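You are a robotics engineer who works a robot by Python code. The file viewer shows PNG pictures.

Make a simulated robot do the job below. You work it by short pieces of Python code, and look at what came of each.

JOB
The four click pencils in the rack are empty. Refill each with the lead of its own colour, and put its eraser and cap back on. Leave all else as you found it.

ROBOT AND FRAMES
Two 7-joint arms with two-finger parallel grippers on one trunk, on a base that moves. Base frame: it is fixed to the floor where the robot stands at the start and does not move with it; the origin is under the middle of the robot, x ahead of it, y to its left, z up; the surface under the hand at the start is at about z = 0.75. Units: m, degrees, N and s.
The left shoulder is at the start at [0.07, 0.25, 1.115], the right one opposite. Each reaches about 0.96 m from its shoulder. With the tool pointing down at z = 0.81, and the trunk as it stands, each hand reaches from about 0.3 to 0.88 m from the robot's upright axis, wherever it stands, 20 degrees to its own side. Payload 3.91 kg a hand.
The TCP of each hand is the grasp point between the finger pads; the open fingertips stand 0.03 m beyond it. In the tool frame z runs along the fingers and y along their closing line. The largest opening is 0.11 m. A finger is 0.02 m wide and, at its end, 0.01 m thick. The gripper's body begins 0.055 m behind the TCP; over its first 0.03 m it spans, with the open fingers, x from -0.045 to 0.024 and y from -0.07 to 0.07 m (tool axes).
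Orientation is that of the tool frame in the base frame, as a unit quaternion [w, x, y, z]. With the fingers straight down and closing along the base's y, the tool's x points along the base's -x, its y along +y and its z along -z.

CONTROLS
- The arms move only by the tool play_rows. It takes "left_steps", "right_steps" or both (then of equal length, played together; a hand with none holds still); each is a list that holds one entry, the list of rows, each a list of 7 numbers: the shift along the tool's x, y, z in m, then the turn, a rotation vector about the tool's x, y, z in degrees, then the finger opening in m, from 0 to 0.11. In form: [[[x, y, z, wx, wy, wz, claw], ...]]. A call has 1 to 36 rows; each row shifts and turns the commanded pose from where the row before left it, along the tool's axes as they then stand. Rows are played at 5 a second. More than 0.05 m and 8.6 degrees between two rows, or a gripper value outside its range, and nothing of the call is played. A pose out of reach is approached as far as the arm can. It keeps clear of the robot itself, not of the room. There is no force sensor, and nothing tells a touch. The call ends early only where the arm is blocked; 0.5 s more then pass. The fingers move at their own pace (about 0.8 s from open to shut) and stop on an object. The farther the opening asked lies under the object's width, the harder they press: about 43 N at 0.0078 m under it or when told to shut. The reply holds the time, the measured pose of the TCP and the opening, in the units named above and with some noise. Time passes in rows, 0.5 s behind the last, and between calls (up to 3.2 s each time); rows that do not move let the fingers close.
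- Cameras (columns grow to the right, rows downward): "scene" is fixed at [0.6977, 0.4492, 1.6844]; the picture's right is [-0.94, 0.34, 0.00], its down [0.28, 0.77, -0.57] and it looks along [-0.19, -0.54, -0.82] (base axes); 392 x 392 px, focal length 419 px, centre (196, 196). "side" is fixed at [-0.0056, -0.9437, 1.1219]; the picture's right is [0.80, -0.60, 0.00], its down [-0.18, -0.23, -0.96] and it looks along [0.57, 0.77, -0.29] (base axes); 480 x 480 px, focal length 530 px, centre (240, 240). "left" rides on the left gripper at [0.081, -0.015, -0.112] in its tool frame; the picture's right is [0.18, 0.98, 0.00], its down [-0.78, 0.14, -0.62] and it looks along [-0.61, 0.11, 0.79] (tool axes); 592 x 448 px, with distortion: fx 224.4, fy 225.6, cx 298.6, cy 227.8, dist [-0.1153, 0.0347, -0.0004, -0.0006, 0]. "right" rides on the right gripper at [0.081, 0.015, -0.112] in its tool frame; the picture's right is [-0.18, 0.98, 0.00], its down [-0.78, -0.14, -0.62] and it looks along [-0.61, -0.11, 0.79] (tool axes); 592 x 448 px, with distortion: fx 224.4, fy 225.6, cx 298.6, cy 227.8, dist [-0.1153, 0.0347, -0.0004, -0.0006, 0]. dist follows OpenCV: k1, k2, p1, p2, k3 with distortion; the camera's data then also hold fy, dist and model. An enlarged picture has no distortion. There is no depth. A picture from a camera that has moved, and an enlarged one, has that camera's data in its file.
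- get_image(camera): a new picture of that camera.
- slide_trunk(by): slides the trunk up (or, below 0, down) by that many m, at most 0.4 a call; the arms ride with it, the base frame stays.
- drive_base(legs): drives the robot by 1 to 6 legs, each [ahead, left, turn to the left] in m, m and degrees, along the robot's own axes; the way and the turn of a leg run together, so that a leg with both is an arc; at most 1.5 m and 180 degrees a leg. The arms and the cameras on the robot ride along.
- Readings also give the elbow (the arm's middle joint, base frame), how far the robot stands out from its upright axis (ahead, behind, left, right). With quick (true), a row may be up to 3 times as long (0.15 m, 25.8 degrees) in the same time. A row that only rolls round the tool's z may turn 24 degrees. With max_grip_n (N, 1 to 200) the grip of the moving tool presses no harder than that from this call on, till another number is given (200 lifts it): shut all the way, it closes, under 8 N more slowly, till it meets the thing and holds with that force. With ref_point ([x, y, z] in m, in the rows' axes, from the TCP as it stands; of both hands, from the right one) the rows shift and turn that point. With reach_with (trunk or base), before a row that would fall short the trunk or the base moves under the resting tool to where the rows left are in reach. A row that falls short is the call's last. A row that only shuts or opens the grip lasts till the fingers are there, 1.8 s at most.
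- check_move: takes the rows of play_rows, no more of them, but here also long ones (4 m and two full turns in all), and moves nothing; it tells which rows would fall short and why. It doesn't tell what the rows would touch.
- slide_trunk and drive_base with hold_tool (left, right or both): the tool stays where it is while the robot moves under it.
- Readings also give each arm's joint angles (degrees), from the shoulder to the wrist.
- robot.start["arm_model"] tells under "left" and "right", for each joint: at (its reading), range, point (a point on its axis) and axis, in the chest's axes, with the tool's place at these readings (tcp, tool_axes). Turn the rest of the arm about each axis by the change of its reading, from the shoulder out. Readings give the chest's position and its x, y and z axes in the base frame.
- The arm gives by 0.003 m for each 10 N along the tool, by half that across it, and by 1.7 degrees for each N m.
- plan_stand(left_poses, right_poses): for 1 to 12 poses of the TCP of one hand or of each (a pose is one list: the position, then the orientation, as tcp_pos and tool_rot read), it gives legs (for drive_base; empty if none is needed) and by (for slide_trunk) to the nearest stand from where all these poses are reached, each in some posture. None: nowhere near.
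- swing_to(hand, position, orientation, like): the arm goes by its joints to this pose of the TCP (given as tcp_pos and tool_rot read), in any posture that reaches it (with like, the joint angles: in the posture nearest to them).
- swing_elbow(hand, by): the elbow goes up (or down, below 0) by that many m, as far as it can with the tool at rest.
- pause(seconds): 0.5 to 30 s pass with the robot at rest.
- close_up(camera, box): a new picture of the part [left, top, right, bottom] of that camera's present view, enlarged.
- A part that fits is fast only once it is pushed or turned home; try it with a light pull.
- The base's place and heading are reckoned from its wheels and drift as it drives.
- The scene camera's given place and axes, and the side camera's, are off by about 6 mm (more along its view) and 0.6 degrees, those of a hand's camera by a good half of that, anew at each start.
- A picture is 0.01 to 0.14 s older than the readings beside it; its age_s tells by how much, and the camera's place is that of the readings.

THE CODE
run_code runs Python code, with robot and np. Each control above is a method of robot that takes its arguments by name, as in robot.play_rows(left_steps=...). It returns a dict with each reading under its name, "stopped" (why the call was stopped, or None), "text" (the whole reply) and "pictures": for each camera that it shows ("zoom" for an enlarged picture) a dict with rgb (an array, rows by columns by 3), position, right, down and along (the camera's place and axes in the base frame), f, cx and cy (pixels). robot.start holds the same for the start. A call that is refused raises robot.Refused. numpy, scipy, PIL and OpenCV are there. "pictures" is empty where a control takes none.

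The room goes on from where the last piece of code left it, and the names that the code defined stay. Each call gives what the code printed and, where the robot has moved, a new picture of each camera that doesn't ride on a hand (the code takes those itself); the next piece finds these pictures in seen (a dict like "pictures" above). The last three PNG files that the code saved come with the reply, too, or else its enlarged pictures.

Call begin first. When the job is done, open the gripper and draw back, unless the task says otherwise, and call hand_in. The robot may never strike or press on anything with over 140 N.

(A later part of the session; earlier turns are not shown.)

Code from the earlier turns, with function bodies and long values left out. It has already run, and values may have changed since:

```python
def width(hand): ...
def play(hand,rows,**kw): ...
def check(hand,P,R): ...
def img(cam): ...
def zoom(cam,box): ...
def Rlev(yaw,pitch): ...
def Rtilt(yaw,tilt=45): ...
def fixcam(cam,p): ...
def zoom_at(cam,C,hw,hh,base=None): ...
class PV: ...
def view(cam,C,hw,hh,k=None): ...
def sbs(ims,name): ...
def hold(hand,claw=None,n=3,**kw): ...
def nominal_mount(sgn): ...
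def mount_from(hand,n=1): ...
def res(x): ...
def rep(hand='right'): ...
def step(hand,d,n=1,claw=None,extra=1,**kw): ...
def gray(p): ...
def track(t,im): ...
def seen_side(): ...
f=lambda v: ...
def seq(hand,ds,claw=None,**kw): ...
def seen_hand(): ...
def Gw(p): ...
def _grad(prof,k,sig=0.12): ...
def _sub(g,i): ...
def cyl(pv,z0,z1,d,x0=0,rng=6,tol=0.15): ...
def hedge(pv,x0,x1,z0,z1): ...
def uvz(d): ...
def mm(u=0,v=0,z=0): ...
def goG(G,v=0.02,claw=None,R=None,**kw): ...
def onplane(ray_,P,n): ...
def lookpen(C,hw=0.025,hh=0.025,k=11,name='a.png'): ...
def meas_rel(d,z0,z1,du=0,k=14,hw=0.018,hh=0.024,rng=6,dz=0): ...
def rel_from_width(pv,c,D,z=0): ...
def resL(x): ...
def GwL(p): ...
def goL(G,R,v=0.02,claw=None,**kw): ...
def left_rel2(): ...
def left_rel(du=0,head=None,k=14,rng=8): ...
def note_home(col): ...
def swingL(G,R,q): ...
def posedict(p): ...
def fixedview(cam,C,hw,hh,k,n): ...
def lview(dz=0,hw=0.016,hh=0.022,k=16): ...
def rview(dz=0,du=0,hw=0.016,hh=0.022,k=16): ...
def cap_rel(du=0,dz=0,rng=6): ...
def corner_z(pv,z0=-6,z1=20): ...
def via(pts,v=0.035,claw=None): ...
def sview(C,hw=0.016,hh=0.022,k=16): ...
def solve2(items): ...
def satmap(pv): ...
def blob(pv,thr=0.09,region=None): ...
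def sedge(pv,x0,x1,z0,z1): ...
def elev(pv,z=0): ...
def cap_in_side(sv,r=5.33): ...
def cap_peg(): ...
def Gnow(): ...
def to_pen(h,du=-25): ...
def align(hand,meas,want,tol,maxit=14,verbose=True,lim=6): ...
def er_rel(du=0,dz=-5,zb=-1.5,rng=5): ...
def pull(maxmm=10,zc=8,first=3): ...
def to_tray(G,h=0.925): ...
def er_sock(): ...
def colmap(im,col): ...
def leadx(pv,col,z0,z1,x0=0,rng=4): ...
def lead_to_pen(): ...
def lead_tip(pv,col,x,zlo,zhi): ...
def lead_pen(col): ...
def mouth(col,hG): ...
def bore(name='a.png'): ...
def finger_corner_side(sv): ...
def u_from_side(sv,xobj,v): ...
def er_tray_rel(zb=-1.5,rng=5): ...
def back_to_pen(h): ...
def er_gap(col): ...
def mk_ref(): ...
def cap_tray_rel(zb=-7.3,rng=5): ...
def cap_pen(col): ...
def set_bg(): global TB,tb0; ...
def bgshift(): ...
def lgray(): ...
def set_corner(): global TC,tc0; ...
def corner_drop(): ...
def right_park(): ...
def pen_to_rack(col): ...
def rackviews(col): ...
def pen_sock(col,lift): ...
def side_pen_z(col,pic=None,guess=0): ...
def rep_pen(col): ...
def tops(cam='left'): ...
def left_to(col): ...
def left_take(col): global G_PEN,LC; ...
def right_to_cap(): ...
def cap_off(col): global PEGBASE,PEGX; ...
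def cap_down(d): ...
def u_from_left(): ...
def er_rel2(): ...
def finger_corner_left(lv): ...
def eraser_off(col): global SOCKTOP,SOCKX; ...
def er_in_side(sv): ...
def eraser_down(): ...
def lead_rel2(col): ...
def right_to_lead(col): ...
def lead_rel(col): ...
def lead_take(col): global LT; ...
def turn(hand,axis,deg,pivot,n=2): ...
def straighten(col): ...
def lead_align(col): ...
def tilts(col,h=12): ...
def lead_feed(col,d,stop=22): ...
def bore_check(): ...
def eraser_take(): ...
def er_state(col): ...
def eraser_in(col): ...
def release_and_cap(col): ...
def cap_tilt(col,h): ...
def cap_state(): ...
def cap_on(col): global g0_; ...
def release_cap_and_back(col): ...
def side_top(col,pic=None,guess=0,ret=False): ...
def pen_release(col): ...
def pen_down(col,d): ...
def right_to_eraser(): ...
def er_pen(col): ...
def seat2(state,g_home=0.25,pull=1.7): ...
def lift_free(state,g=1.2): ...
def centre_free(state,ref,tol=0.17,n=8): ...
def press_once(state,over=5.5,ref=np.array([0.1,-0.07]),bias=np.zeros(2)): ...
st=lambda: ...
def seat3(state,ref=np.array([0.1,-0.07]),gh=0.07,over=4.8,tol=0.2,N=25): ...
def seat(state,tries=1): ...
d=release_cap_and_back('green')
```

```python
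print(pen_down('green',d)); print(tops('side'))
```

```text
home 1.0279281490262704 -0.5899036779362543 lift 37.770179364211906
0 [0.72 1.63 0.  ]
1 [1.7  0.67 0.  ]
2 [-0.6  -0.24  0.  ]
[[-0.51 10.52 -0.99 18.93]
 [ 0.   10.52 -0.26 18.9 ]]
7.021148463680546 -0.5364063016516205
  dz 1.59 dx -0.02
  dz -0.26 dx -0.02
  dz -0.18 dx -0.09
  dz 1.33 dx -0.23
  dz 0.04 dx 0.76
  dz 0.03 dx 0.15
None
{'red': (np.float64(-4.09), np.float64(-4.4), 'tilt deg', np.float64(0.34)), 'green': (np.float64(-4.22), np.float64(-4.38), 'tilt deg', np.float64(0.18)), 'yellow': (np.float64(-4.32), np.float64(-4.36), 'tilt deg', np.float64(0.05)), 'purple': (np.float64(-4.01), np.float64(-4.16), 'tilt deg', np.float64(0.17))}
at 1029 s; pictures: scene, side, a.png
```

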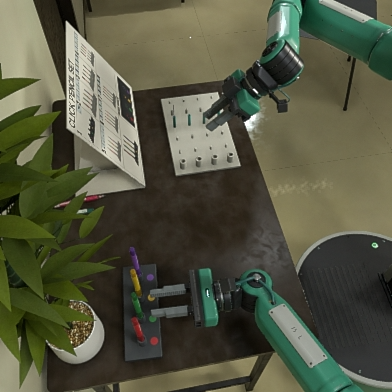

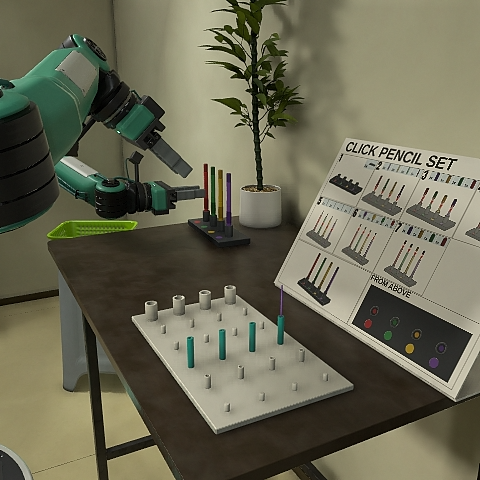

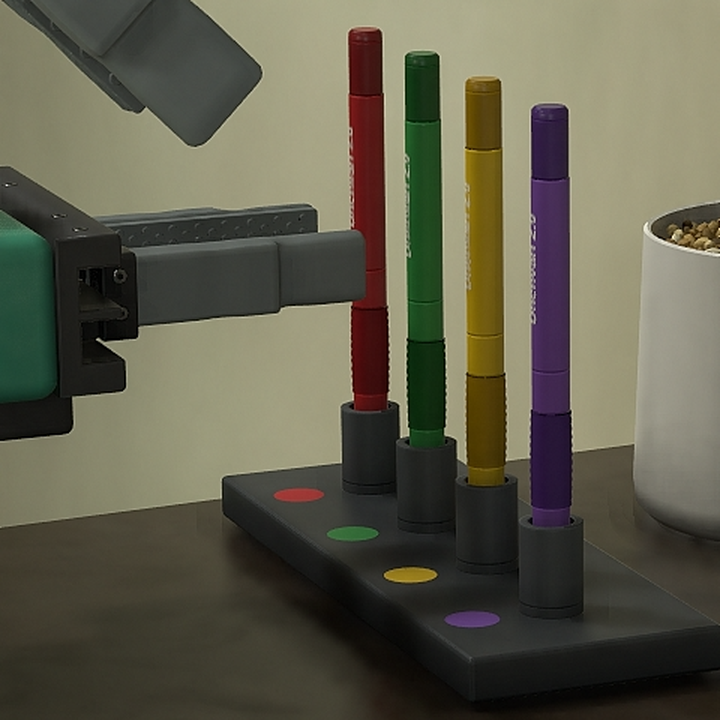

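```python
ok,pv=left_to('purple'); print(ok)
sbs([pv.draw() if hasattr(pv,'draw') else pv[0].draw()],'a.png')
```

```text
left at [0.6257 0.0319 0.8581] err mm [-2.6 -1.4  2.1] deg [-0.22 -0.46 -0.49] w 0.0319
  joints [ 66.6  23.3 -92.6  96.2 -26.1 -74.7 -80.2] elbow [0.4061, 0.4419, 0.9269]
[41.5545  2.2845 35.3209]
0 [ 0.69 -0.02 39.99]
True
at 1034 s; pictures: scene, side, a.png
```

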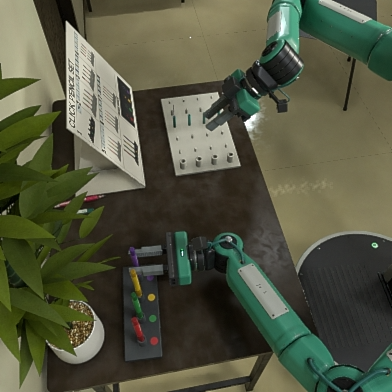

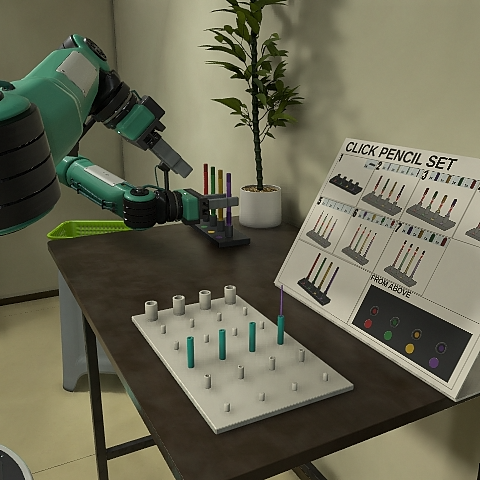

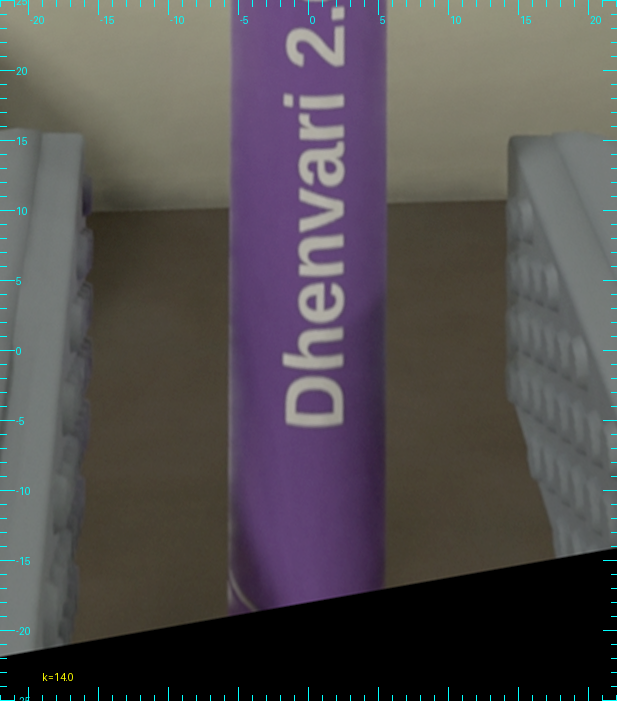

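```python
left_take('purple')
ok,d,pv=right_to_cap(); print(ok,d)
try: print('u from left',u_from_left())
except Exception as e: print(e)
sbs([rview().draw([(0,0)]),lview(5).draw([(0,-5)])],'b.png')
```

```text
width 0.0098
in hand [ 0.5143  0.0723 39.8625]
left at [0.6045 0.0394 0.8995] err mm [ 0.3 -1.8  0.5] deg [-0.03 -0.24  0.17] w 0.0098
  joints [ 68.9  25.1 -91.5 103.6 -22.6 -79.4 -84.3] elbow [0.4082, 0.4507, 0.9405]
left at [0.5436 0.1748 0.9347] err mm [-0.8  1.2 -0.3] deg [ 0.29  0.37 -0.24] w 0.0098
  joints [ 69.4  46.2 -91.3 127.3 -21.7 -81.5 -86. ] elbow [0.3654, 0.5866, 0.9684]
left [ 0.5096 -0.0296  0.92  ] [-0.05  0.06  0.19] [  72.    33.8  -86.8   90.1   -4.8   34.3 -102.3] [0.4052, 0.5079, 0.9696] 0.0098
G [ 0.4597 -0.0714  0.9918] err [ 1.1 -0.1  0.8] deg [-0.17  0.05 -0.37] [  89.    34.   -75.5  125.2 -128.8  100.2  -96.8] w 0.0297
G [ 0.4831 -0.0251  0.9669] err [-1.5  0.2 -2.2] deg [-0.19 -0.06  0.25] [  87.7   26.7  -78.9  119.9 -132.7   99.5  -94.6] w 0.0297
[28.7366  1.2735 -5.0346]
0 [-1.32 -0.58 -7.33]
1 [-1.34  0.58 -8.36]
2 [-0.39  0.19 -7.46]
3 [-0.36  0.11 -7.44]
True [-0.3576  0.1081 -7.4442]
u from left (np.float64(-0.7284578512831885), <PV object at 0x7f3487d66e70>, (np.float64(2.99375), np.float64(-11.3875)))
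at 1054 s; pictures: scene, side, a.png, b.png
```

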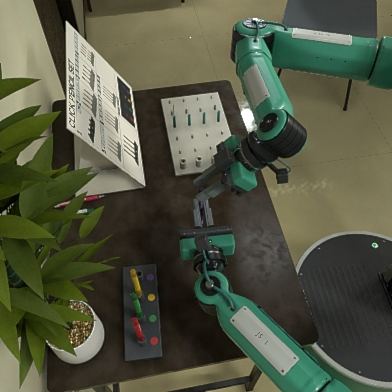

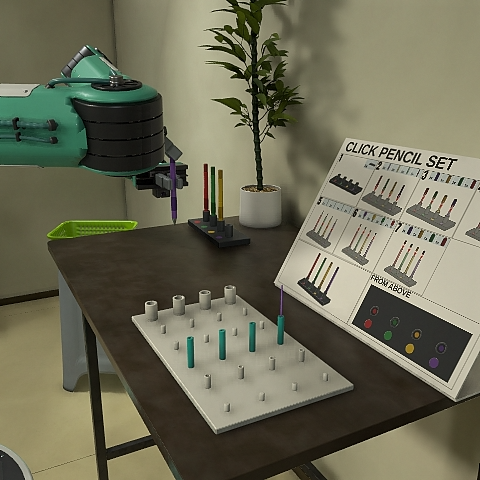

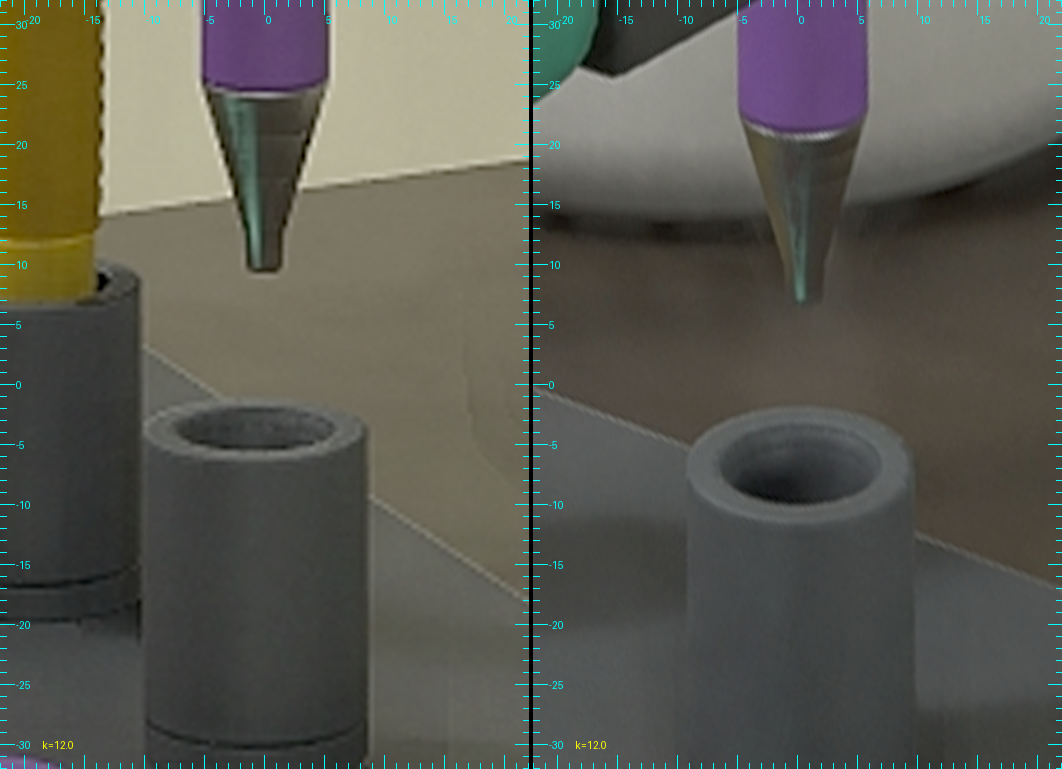

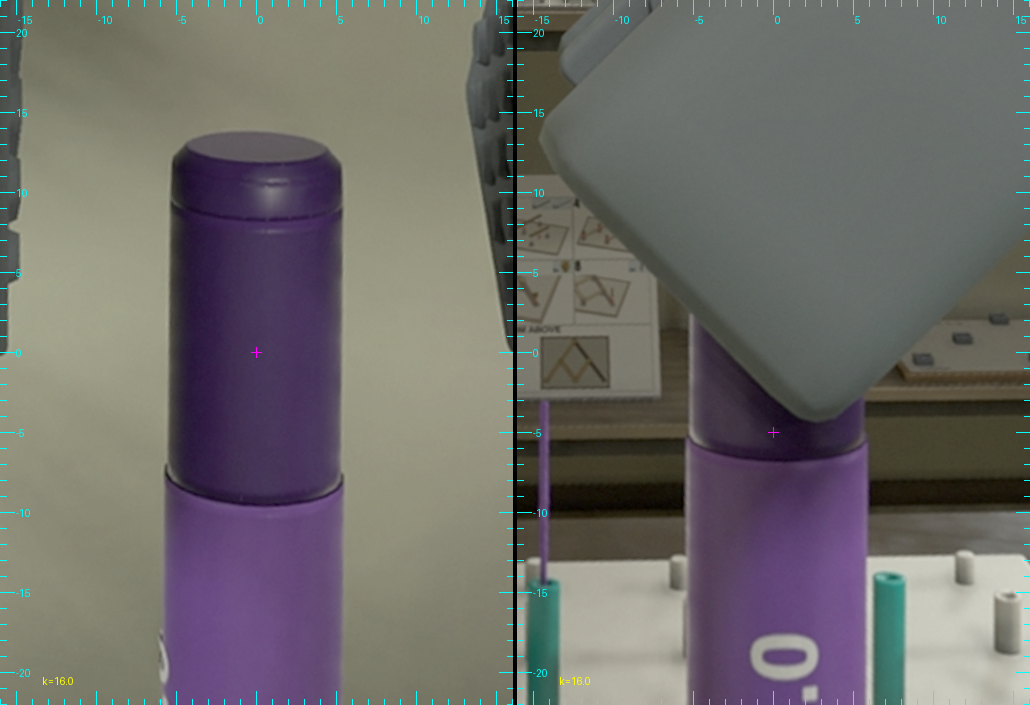

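```python
step('right',mm(0.9,0,0),n=1)
print(cap_rel()[0])
ok,d=cap_off('purple'); print(ok,d)
```

```text
[-1.308  -0.1537 -7.4921]
width 0.0096
pulled 4 change 3.1 0.0096
pulled 6 change 32.2 0.0096
G [ 0.2945 -0.5178  0.9257] err [-1.3  0.   0.7] deg [-0.11 -0.07  0.04] [  69.7  104.5  -70.2  118.5 -101.1   44.7 -158.1] w 0.0096
G [ 0.2947 -0.5195  0.7951] err [-0.7 -1.6  1.6] deg [-0.11 -0.07  0.04] [  60.2  100.2  -83.4  115.5 -124.    26.3 -141.8] w 0.0096
peg (np.float64(-2.626279772788404), np.float64(6.308844027009966), np.float64(140.42280147425836)) -21.157153433158996
[ -0.2349   1.3342 -25.9205] (np.float64(-1.0361207205427672), np.float64(6.331786590550738), np.float64(34.050228752792925))
0 [ -2.33   0.92 -14.39]
1 [ -0.52  -0.79 -13.26]
2 [ -0.48  -0.17 -12.54]
True [ -0.48    -0.169  -12.5427]
at 1071 s; pictures: scene, side, a.png, b.png
```

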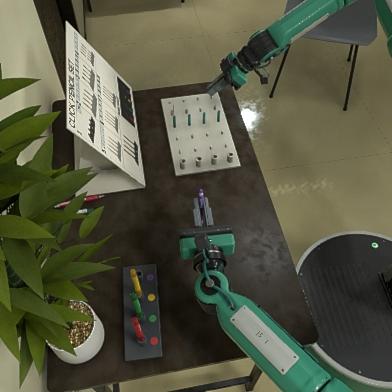

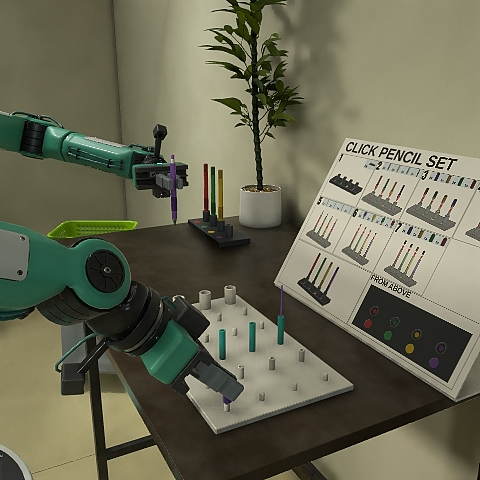

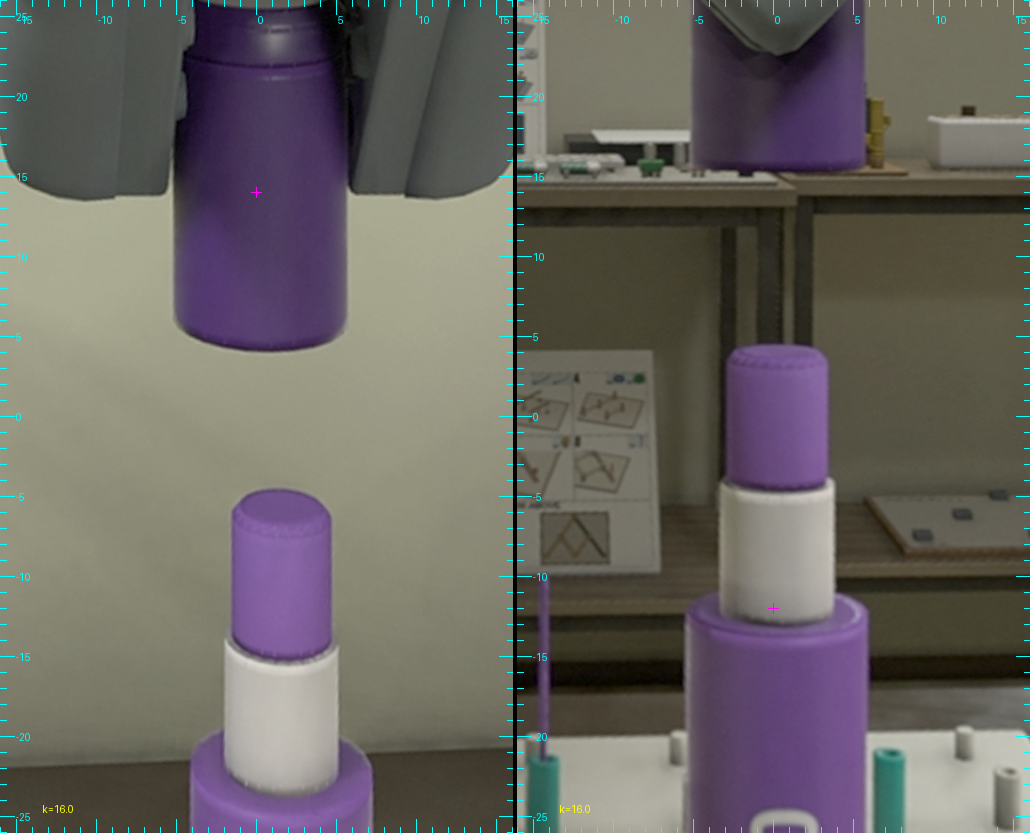

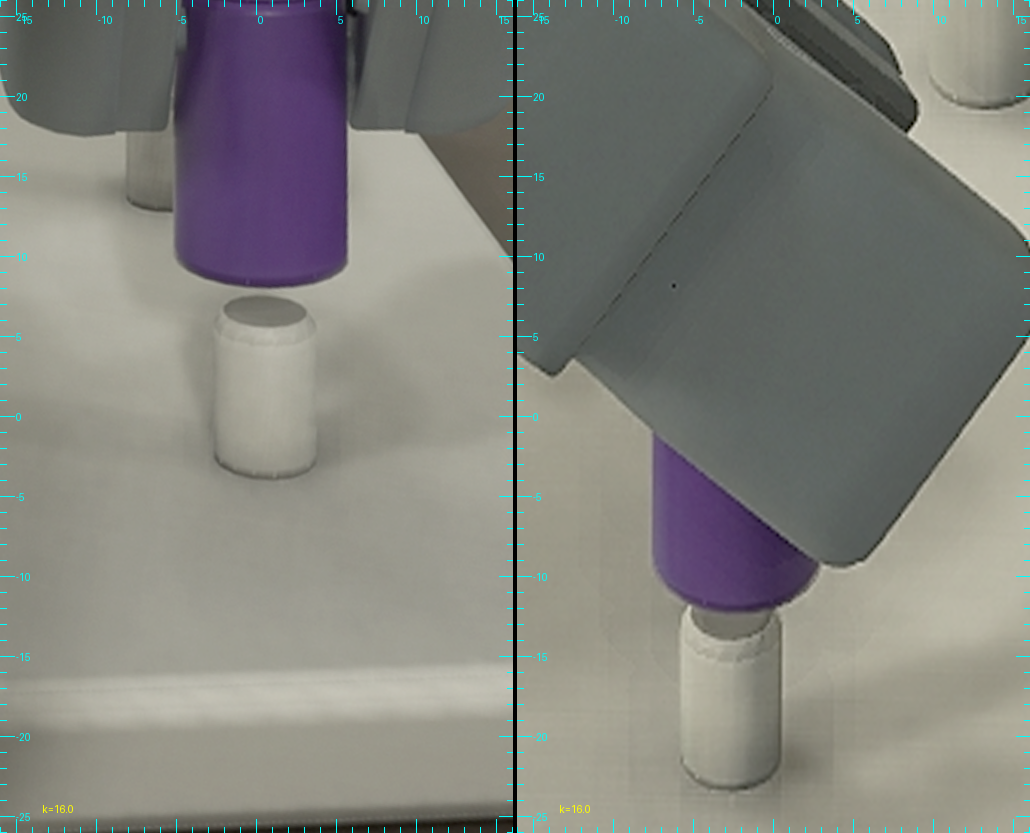

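```python
cap_down(d); ok=right_to_eraser(); print(ok)
```

```text
0.06895834894416986 7.301066067760598
-0.5800272372294888 0.08194320819995582
G [ 0.4936 -0.0606  0.9942] err [ 1.7 -2.   0.2] deg [-0.14  0.04  0.14] [  85.7   30.   -71.4  118.9 -131.5  101.  -102.1] w 0.0259
G [ 0.4984 -0.0279  0.9794] err [-1.   1.  -1.6] deg [ 0.33 -0.01 -0.41] [  87.4   25.9  -75.7  116.9 -132.2  100.3  -97.5] w 0.0259
[ 14.6305   0.1475 -10.5951]
0 [-3.14  0.24 -1.63]
1 [-1.93 -0.31 -1.71]
True
at 1088 s; pictures: scene, side, a.png, b.png
```

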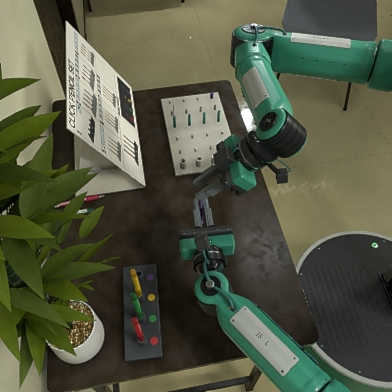

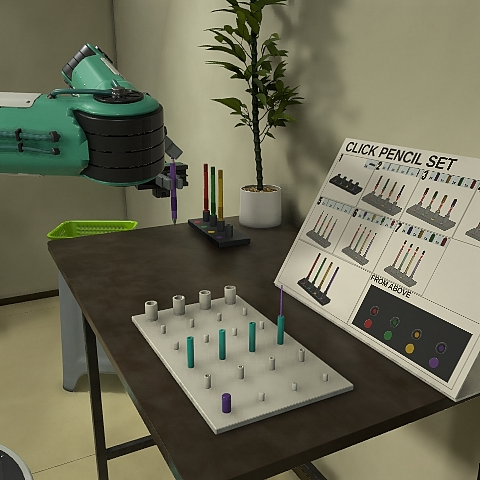

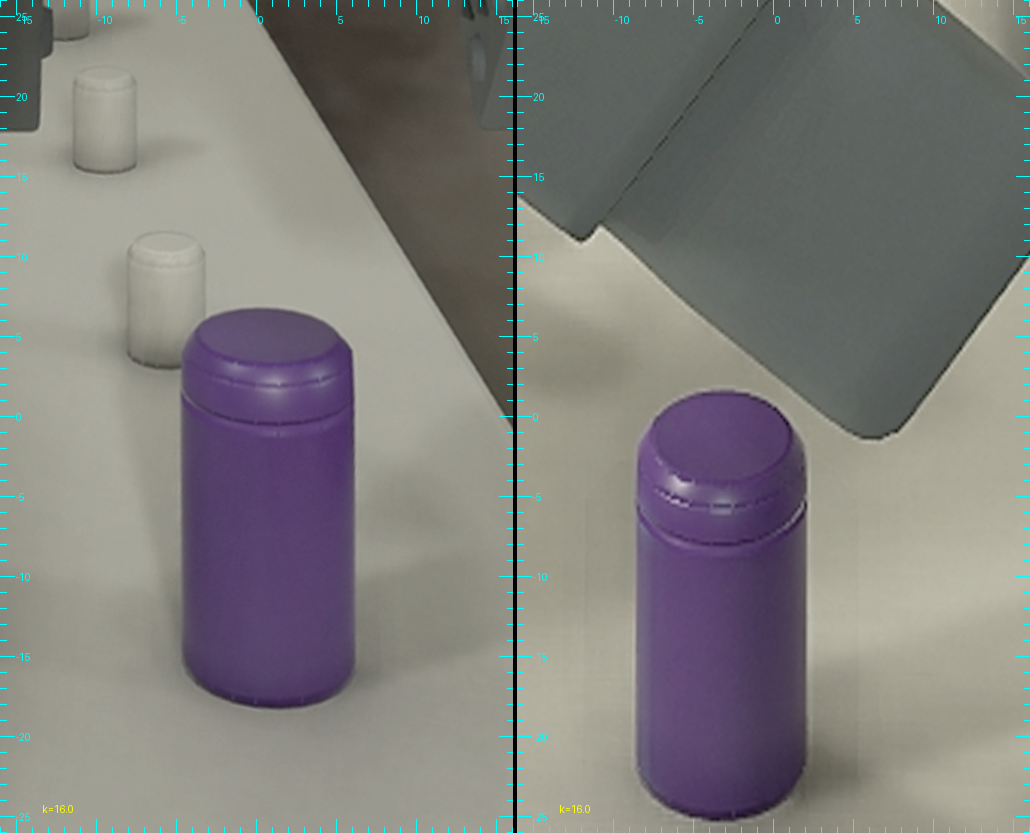

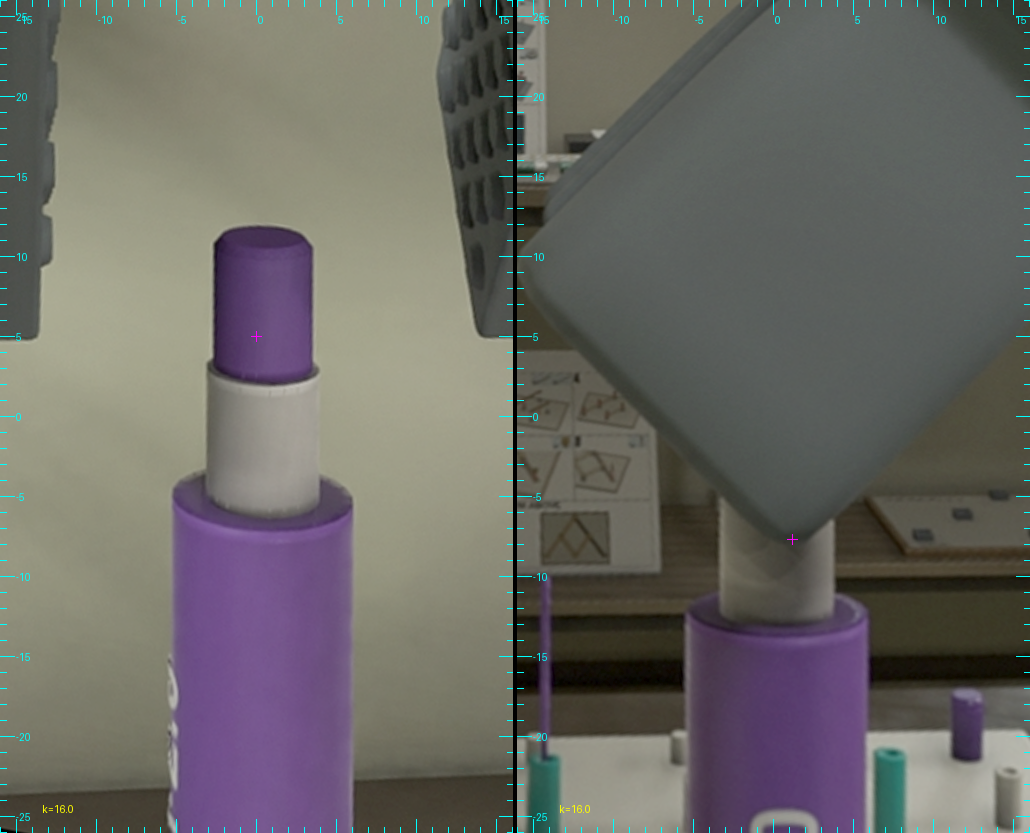

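```python
ok,d=eraser_off('purple'); print(ok,d)
```

```text
width 0.0048
pulled 3 change 5.8 0.0048
pulled 5 change 24.0 0.0048
G [ 0.3021 -0.4657  0.924 ] err [-1.7 -1.3 -1. ] deg [ 0.11 -0.24 -0.24] [  70.6  102.5  -70.9  125.6 -110.1   47.5 -145.8] w 0.0048
G [ 0.3067 -0.4629  0.8038] err [2.2 2.5 0.8] deg [0.03 0.02 0.33] [  61.9   98.3  -82.8  122.9 -133.2   33.7 -130.4] w 0.0048
socket (np.float64(-2.601543615622802), np.float64(7.923692285095067), np.float64(155.61166338767532)) -7.034402206222234
[ -2.4386  -1.1897 -26.5539] (np.float64(1.7851015922457627), np.float64(7.934220069818133), np.float64(70.23924696407954)) 0.30727454426322254
0 [ -0.23   0.15 -11.19]
1 [ -0.1   -0.06 -10.76]
True [ -0.1027  -0.0593 -10.7564]
at 1103 s; pictures: scene, side, a.png, b.png
```

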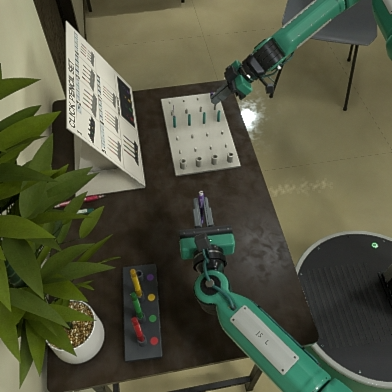

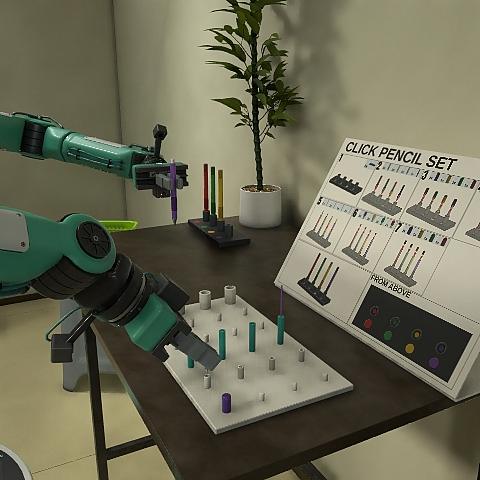

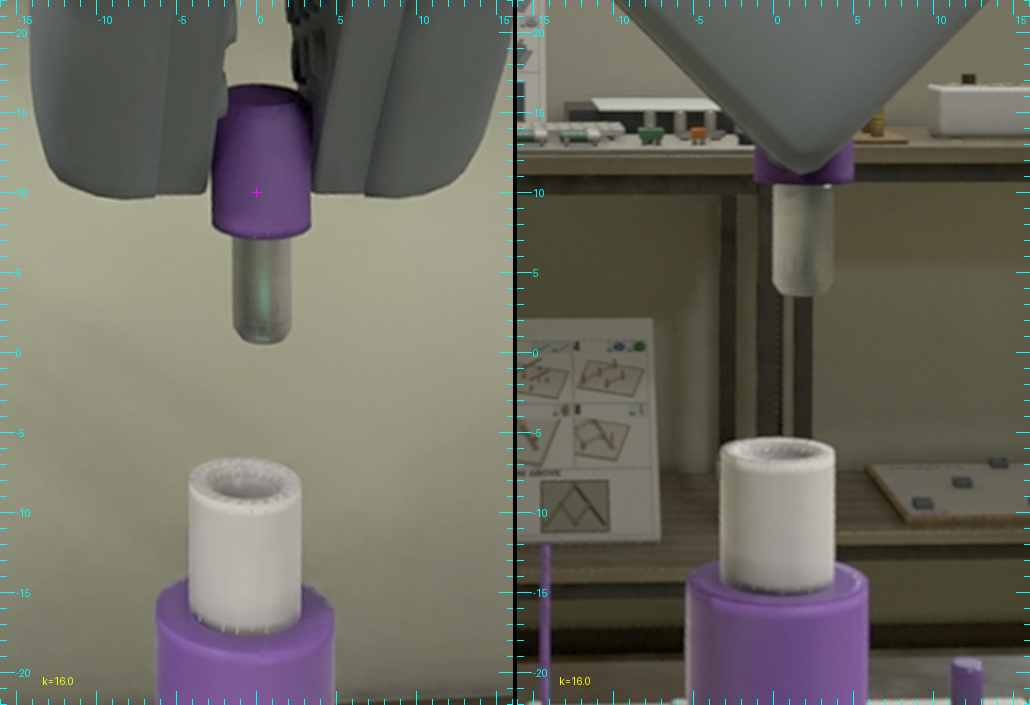

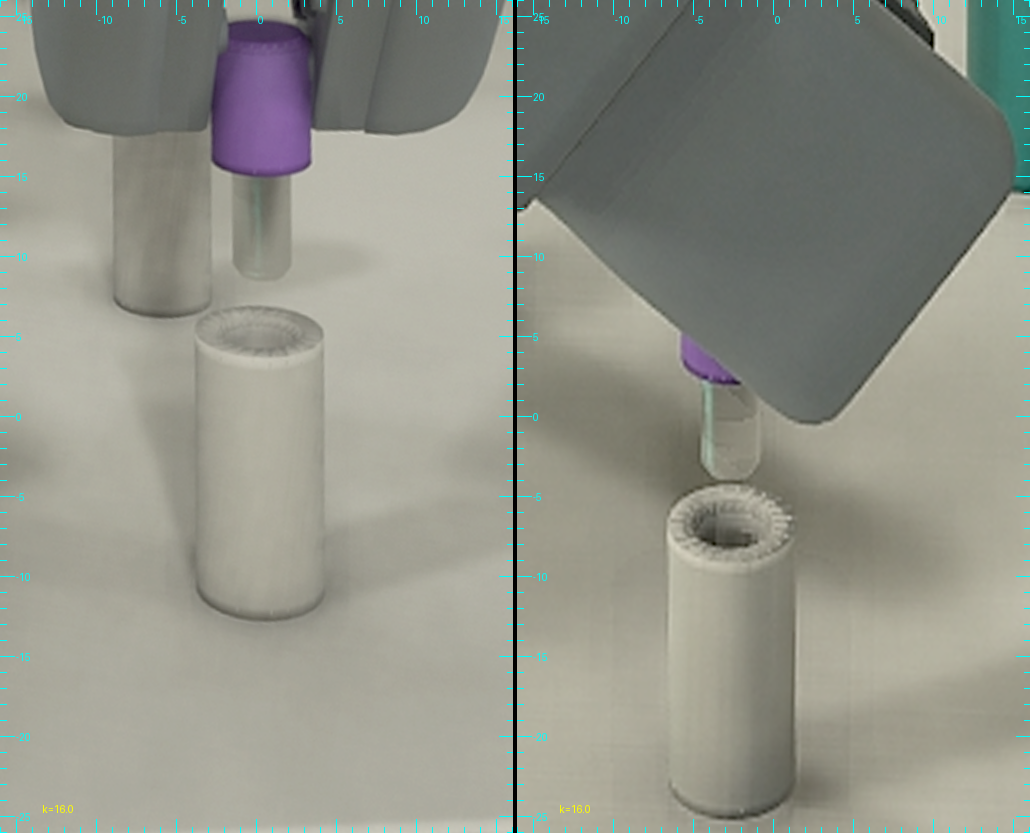

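```python
eraser_down(); ok=right_to_lead('purple'); print(ok)
```

```text
[ -0.1038  -0.0625 -10.6942]
[ 0.2198 -0.0861 -2.9198]
G [ 0.3046 -0.4643  0.8746] err [ 2.2  0.2 -0.4] deg [0.1  0.27 0.23] [  62.7  102.1  -71.4  125.2 -116.7   41.  -141.5] w 0.0199
G [ 0.4156 -0.4284  0.8775] err [-1.7 -1.5  2.5] deg [ 0.06 -0.09  0.23] [  63.7   82.3  -66.9  116.8 -124.5   53.  -135.1] w 0.0199
G [ 0.4272 -0.4303  0.8399] err [ 2.  -0.8  0.9] deg [-0.04 -0.12 -0.44] [  60.5   79.9  -68.5  114.2 -129.3   50.  -132.5] w 0.0199
lead x -1.4766402624481785
0 [-1.04 -1.03 12.12]
1 [-0.76 -0.88 11.94]
2 [-2.48 -0.28 11.81]
True
at 1116 s; pictures: scene, side, a.png, b.png
```

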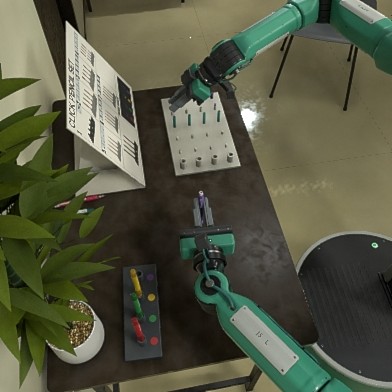

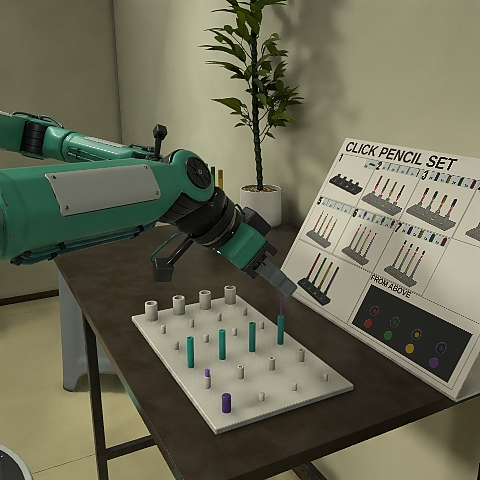

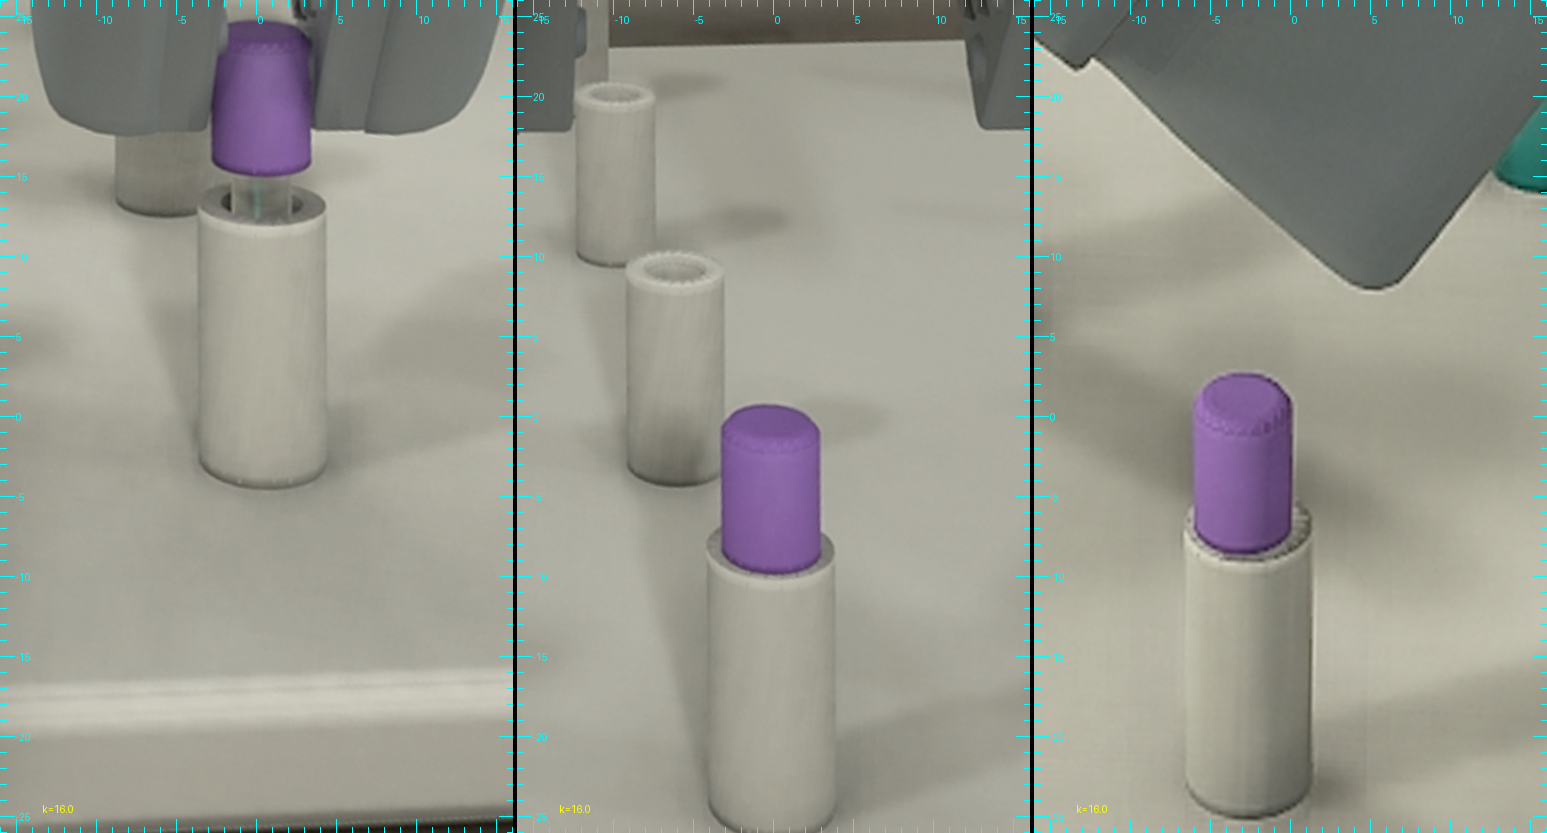

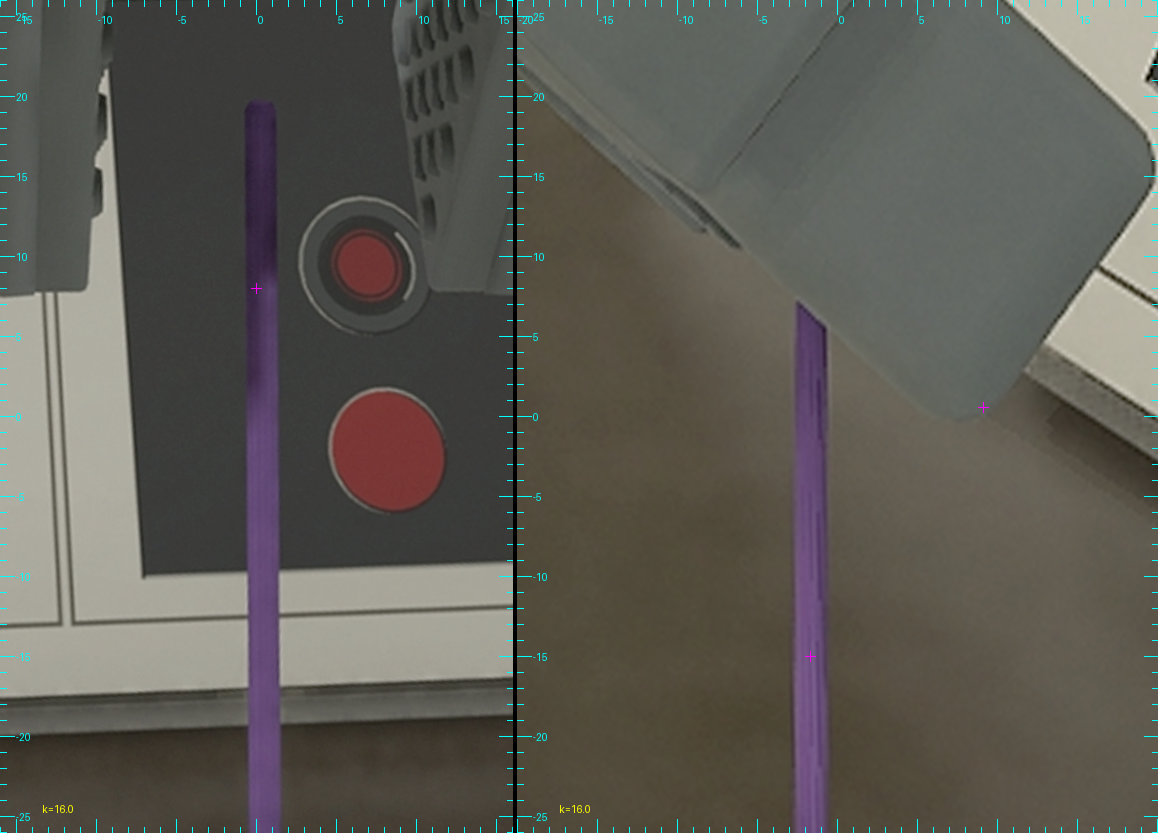

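```python
lead_take('purple')
```

```text
width 0.0005
hangs 78.625
G [ 0.4486 -0.4325  0.9831] err [0.4 0.9 3.1] deg [-0.12 -0.22  0.03] [  72.8   76.4  -59.7  111.1 -114.8   66.4 -143.6] w 0.0005
G [ 0.5069 -0.0629  1.0677] err [ 0.2 -1.3 -1.9] deg [0.01 0.39 0.18] [  95.2   29.1  -70.9  113.1 -122.6  100.8 -104.7] w 0.0011
G [ 0.5139 -0.0321  1.0586] err [ 0.   0.4 -1.1] deg [ 0.24 -0.26  0.06] [  95.    25.   -72.5  111.6 -124.5  100.9 -101.9] w 0.0011
at 1132 s; pictures: scene, side, a.png
```

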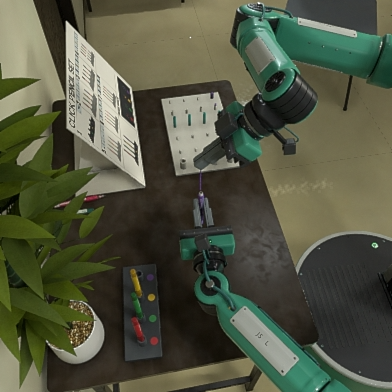

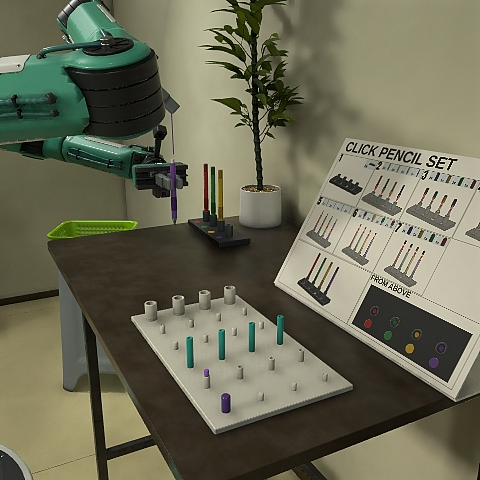

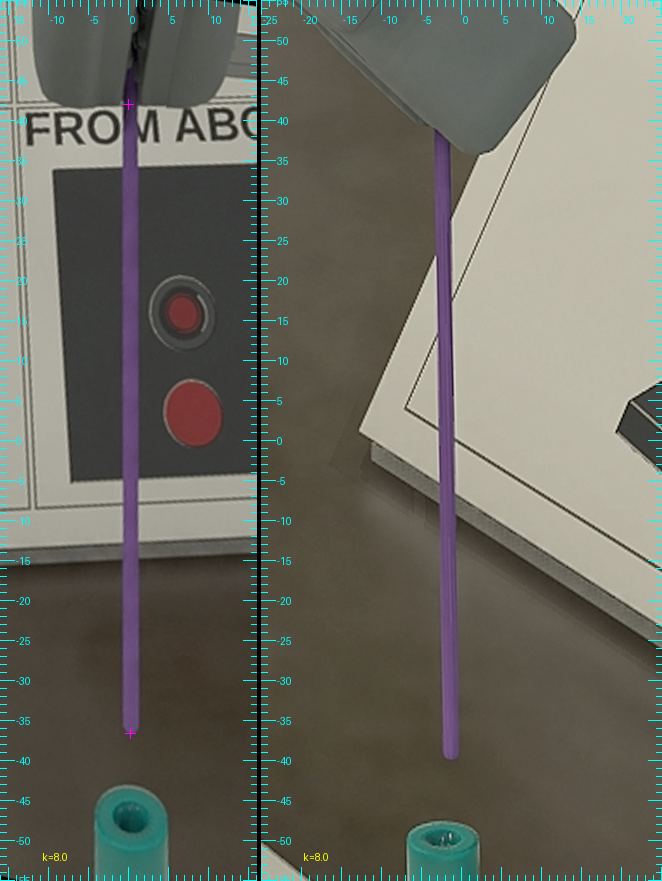

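```python
print(straighten('purple'))
ok,d=lead_align('purple'); print(ok,d)
```

```text
pencil left-view tilt -0.11
tilts [-0.25 -0.16  1.29  0.2 ]
   pencil left-view tilt -0.15
tilts [-0.24 -0.08  0.35  0.2 ]
None
[-1.8373  0.9249 -9.85  ] (np.float64(-0.2692499834862154), np.float64(7.121328427777309), np.float64(588.9230307284749)) 0.450013948641903
0 [ 0.05  0.37 -5.66]
1 [ 0.05 -0.22 -3.41]
True [ 0.0451 -0.2175 -3.4125]
at 1135 s; pictures: scene, side, a.png
```

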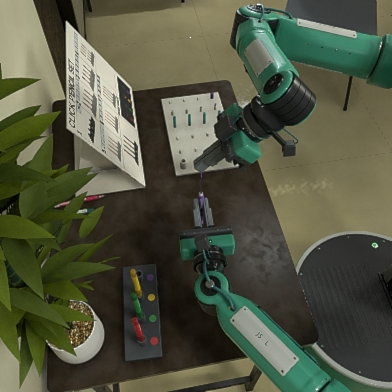

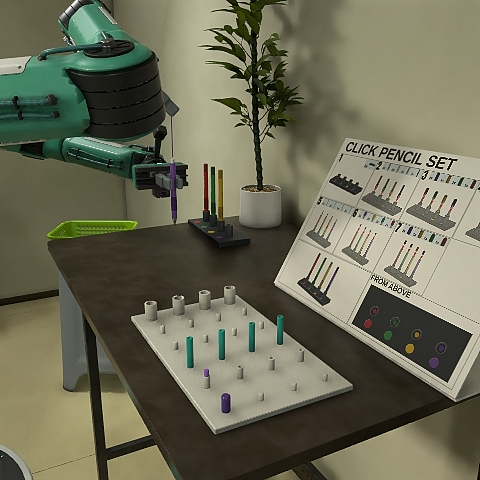

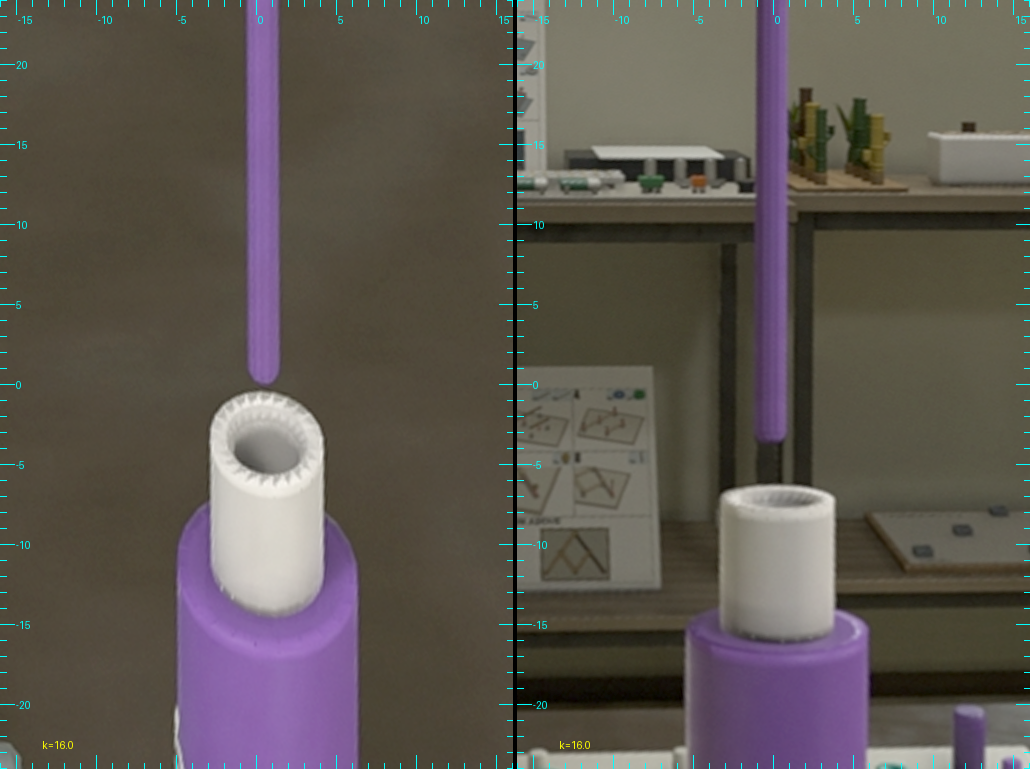

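```python
print(lead_feed('purple',d))
```

```text
75.0 [ 0.83  0.22 75.  ] 0.43
65.0 [-0.82  0.71 67.11] 0.34
57.1 [ 0.1   0.62 55.93] 0.32
45.9 [-0.26  0.49 46.1 ] 0.35
36.1 [-0.15  0.39 36.58] 0.31
26.6 [ 0.15  0.13 25.04] 0.25
22.0 [-0.91  0.42 24.67] 0.24
22.0 [ 1.17  0.2  20.4 ] 0.24
True
at 1149 s; pictures: scene, side, b.png, c.png
```

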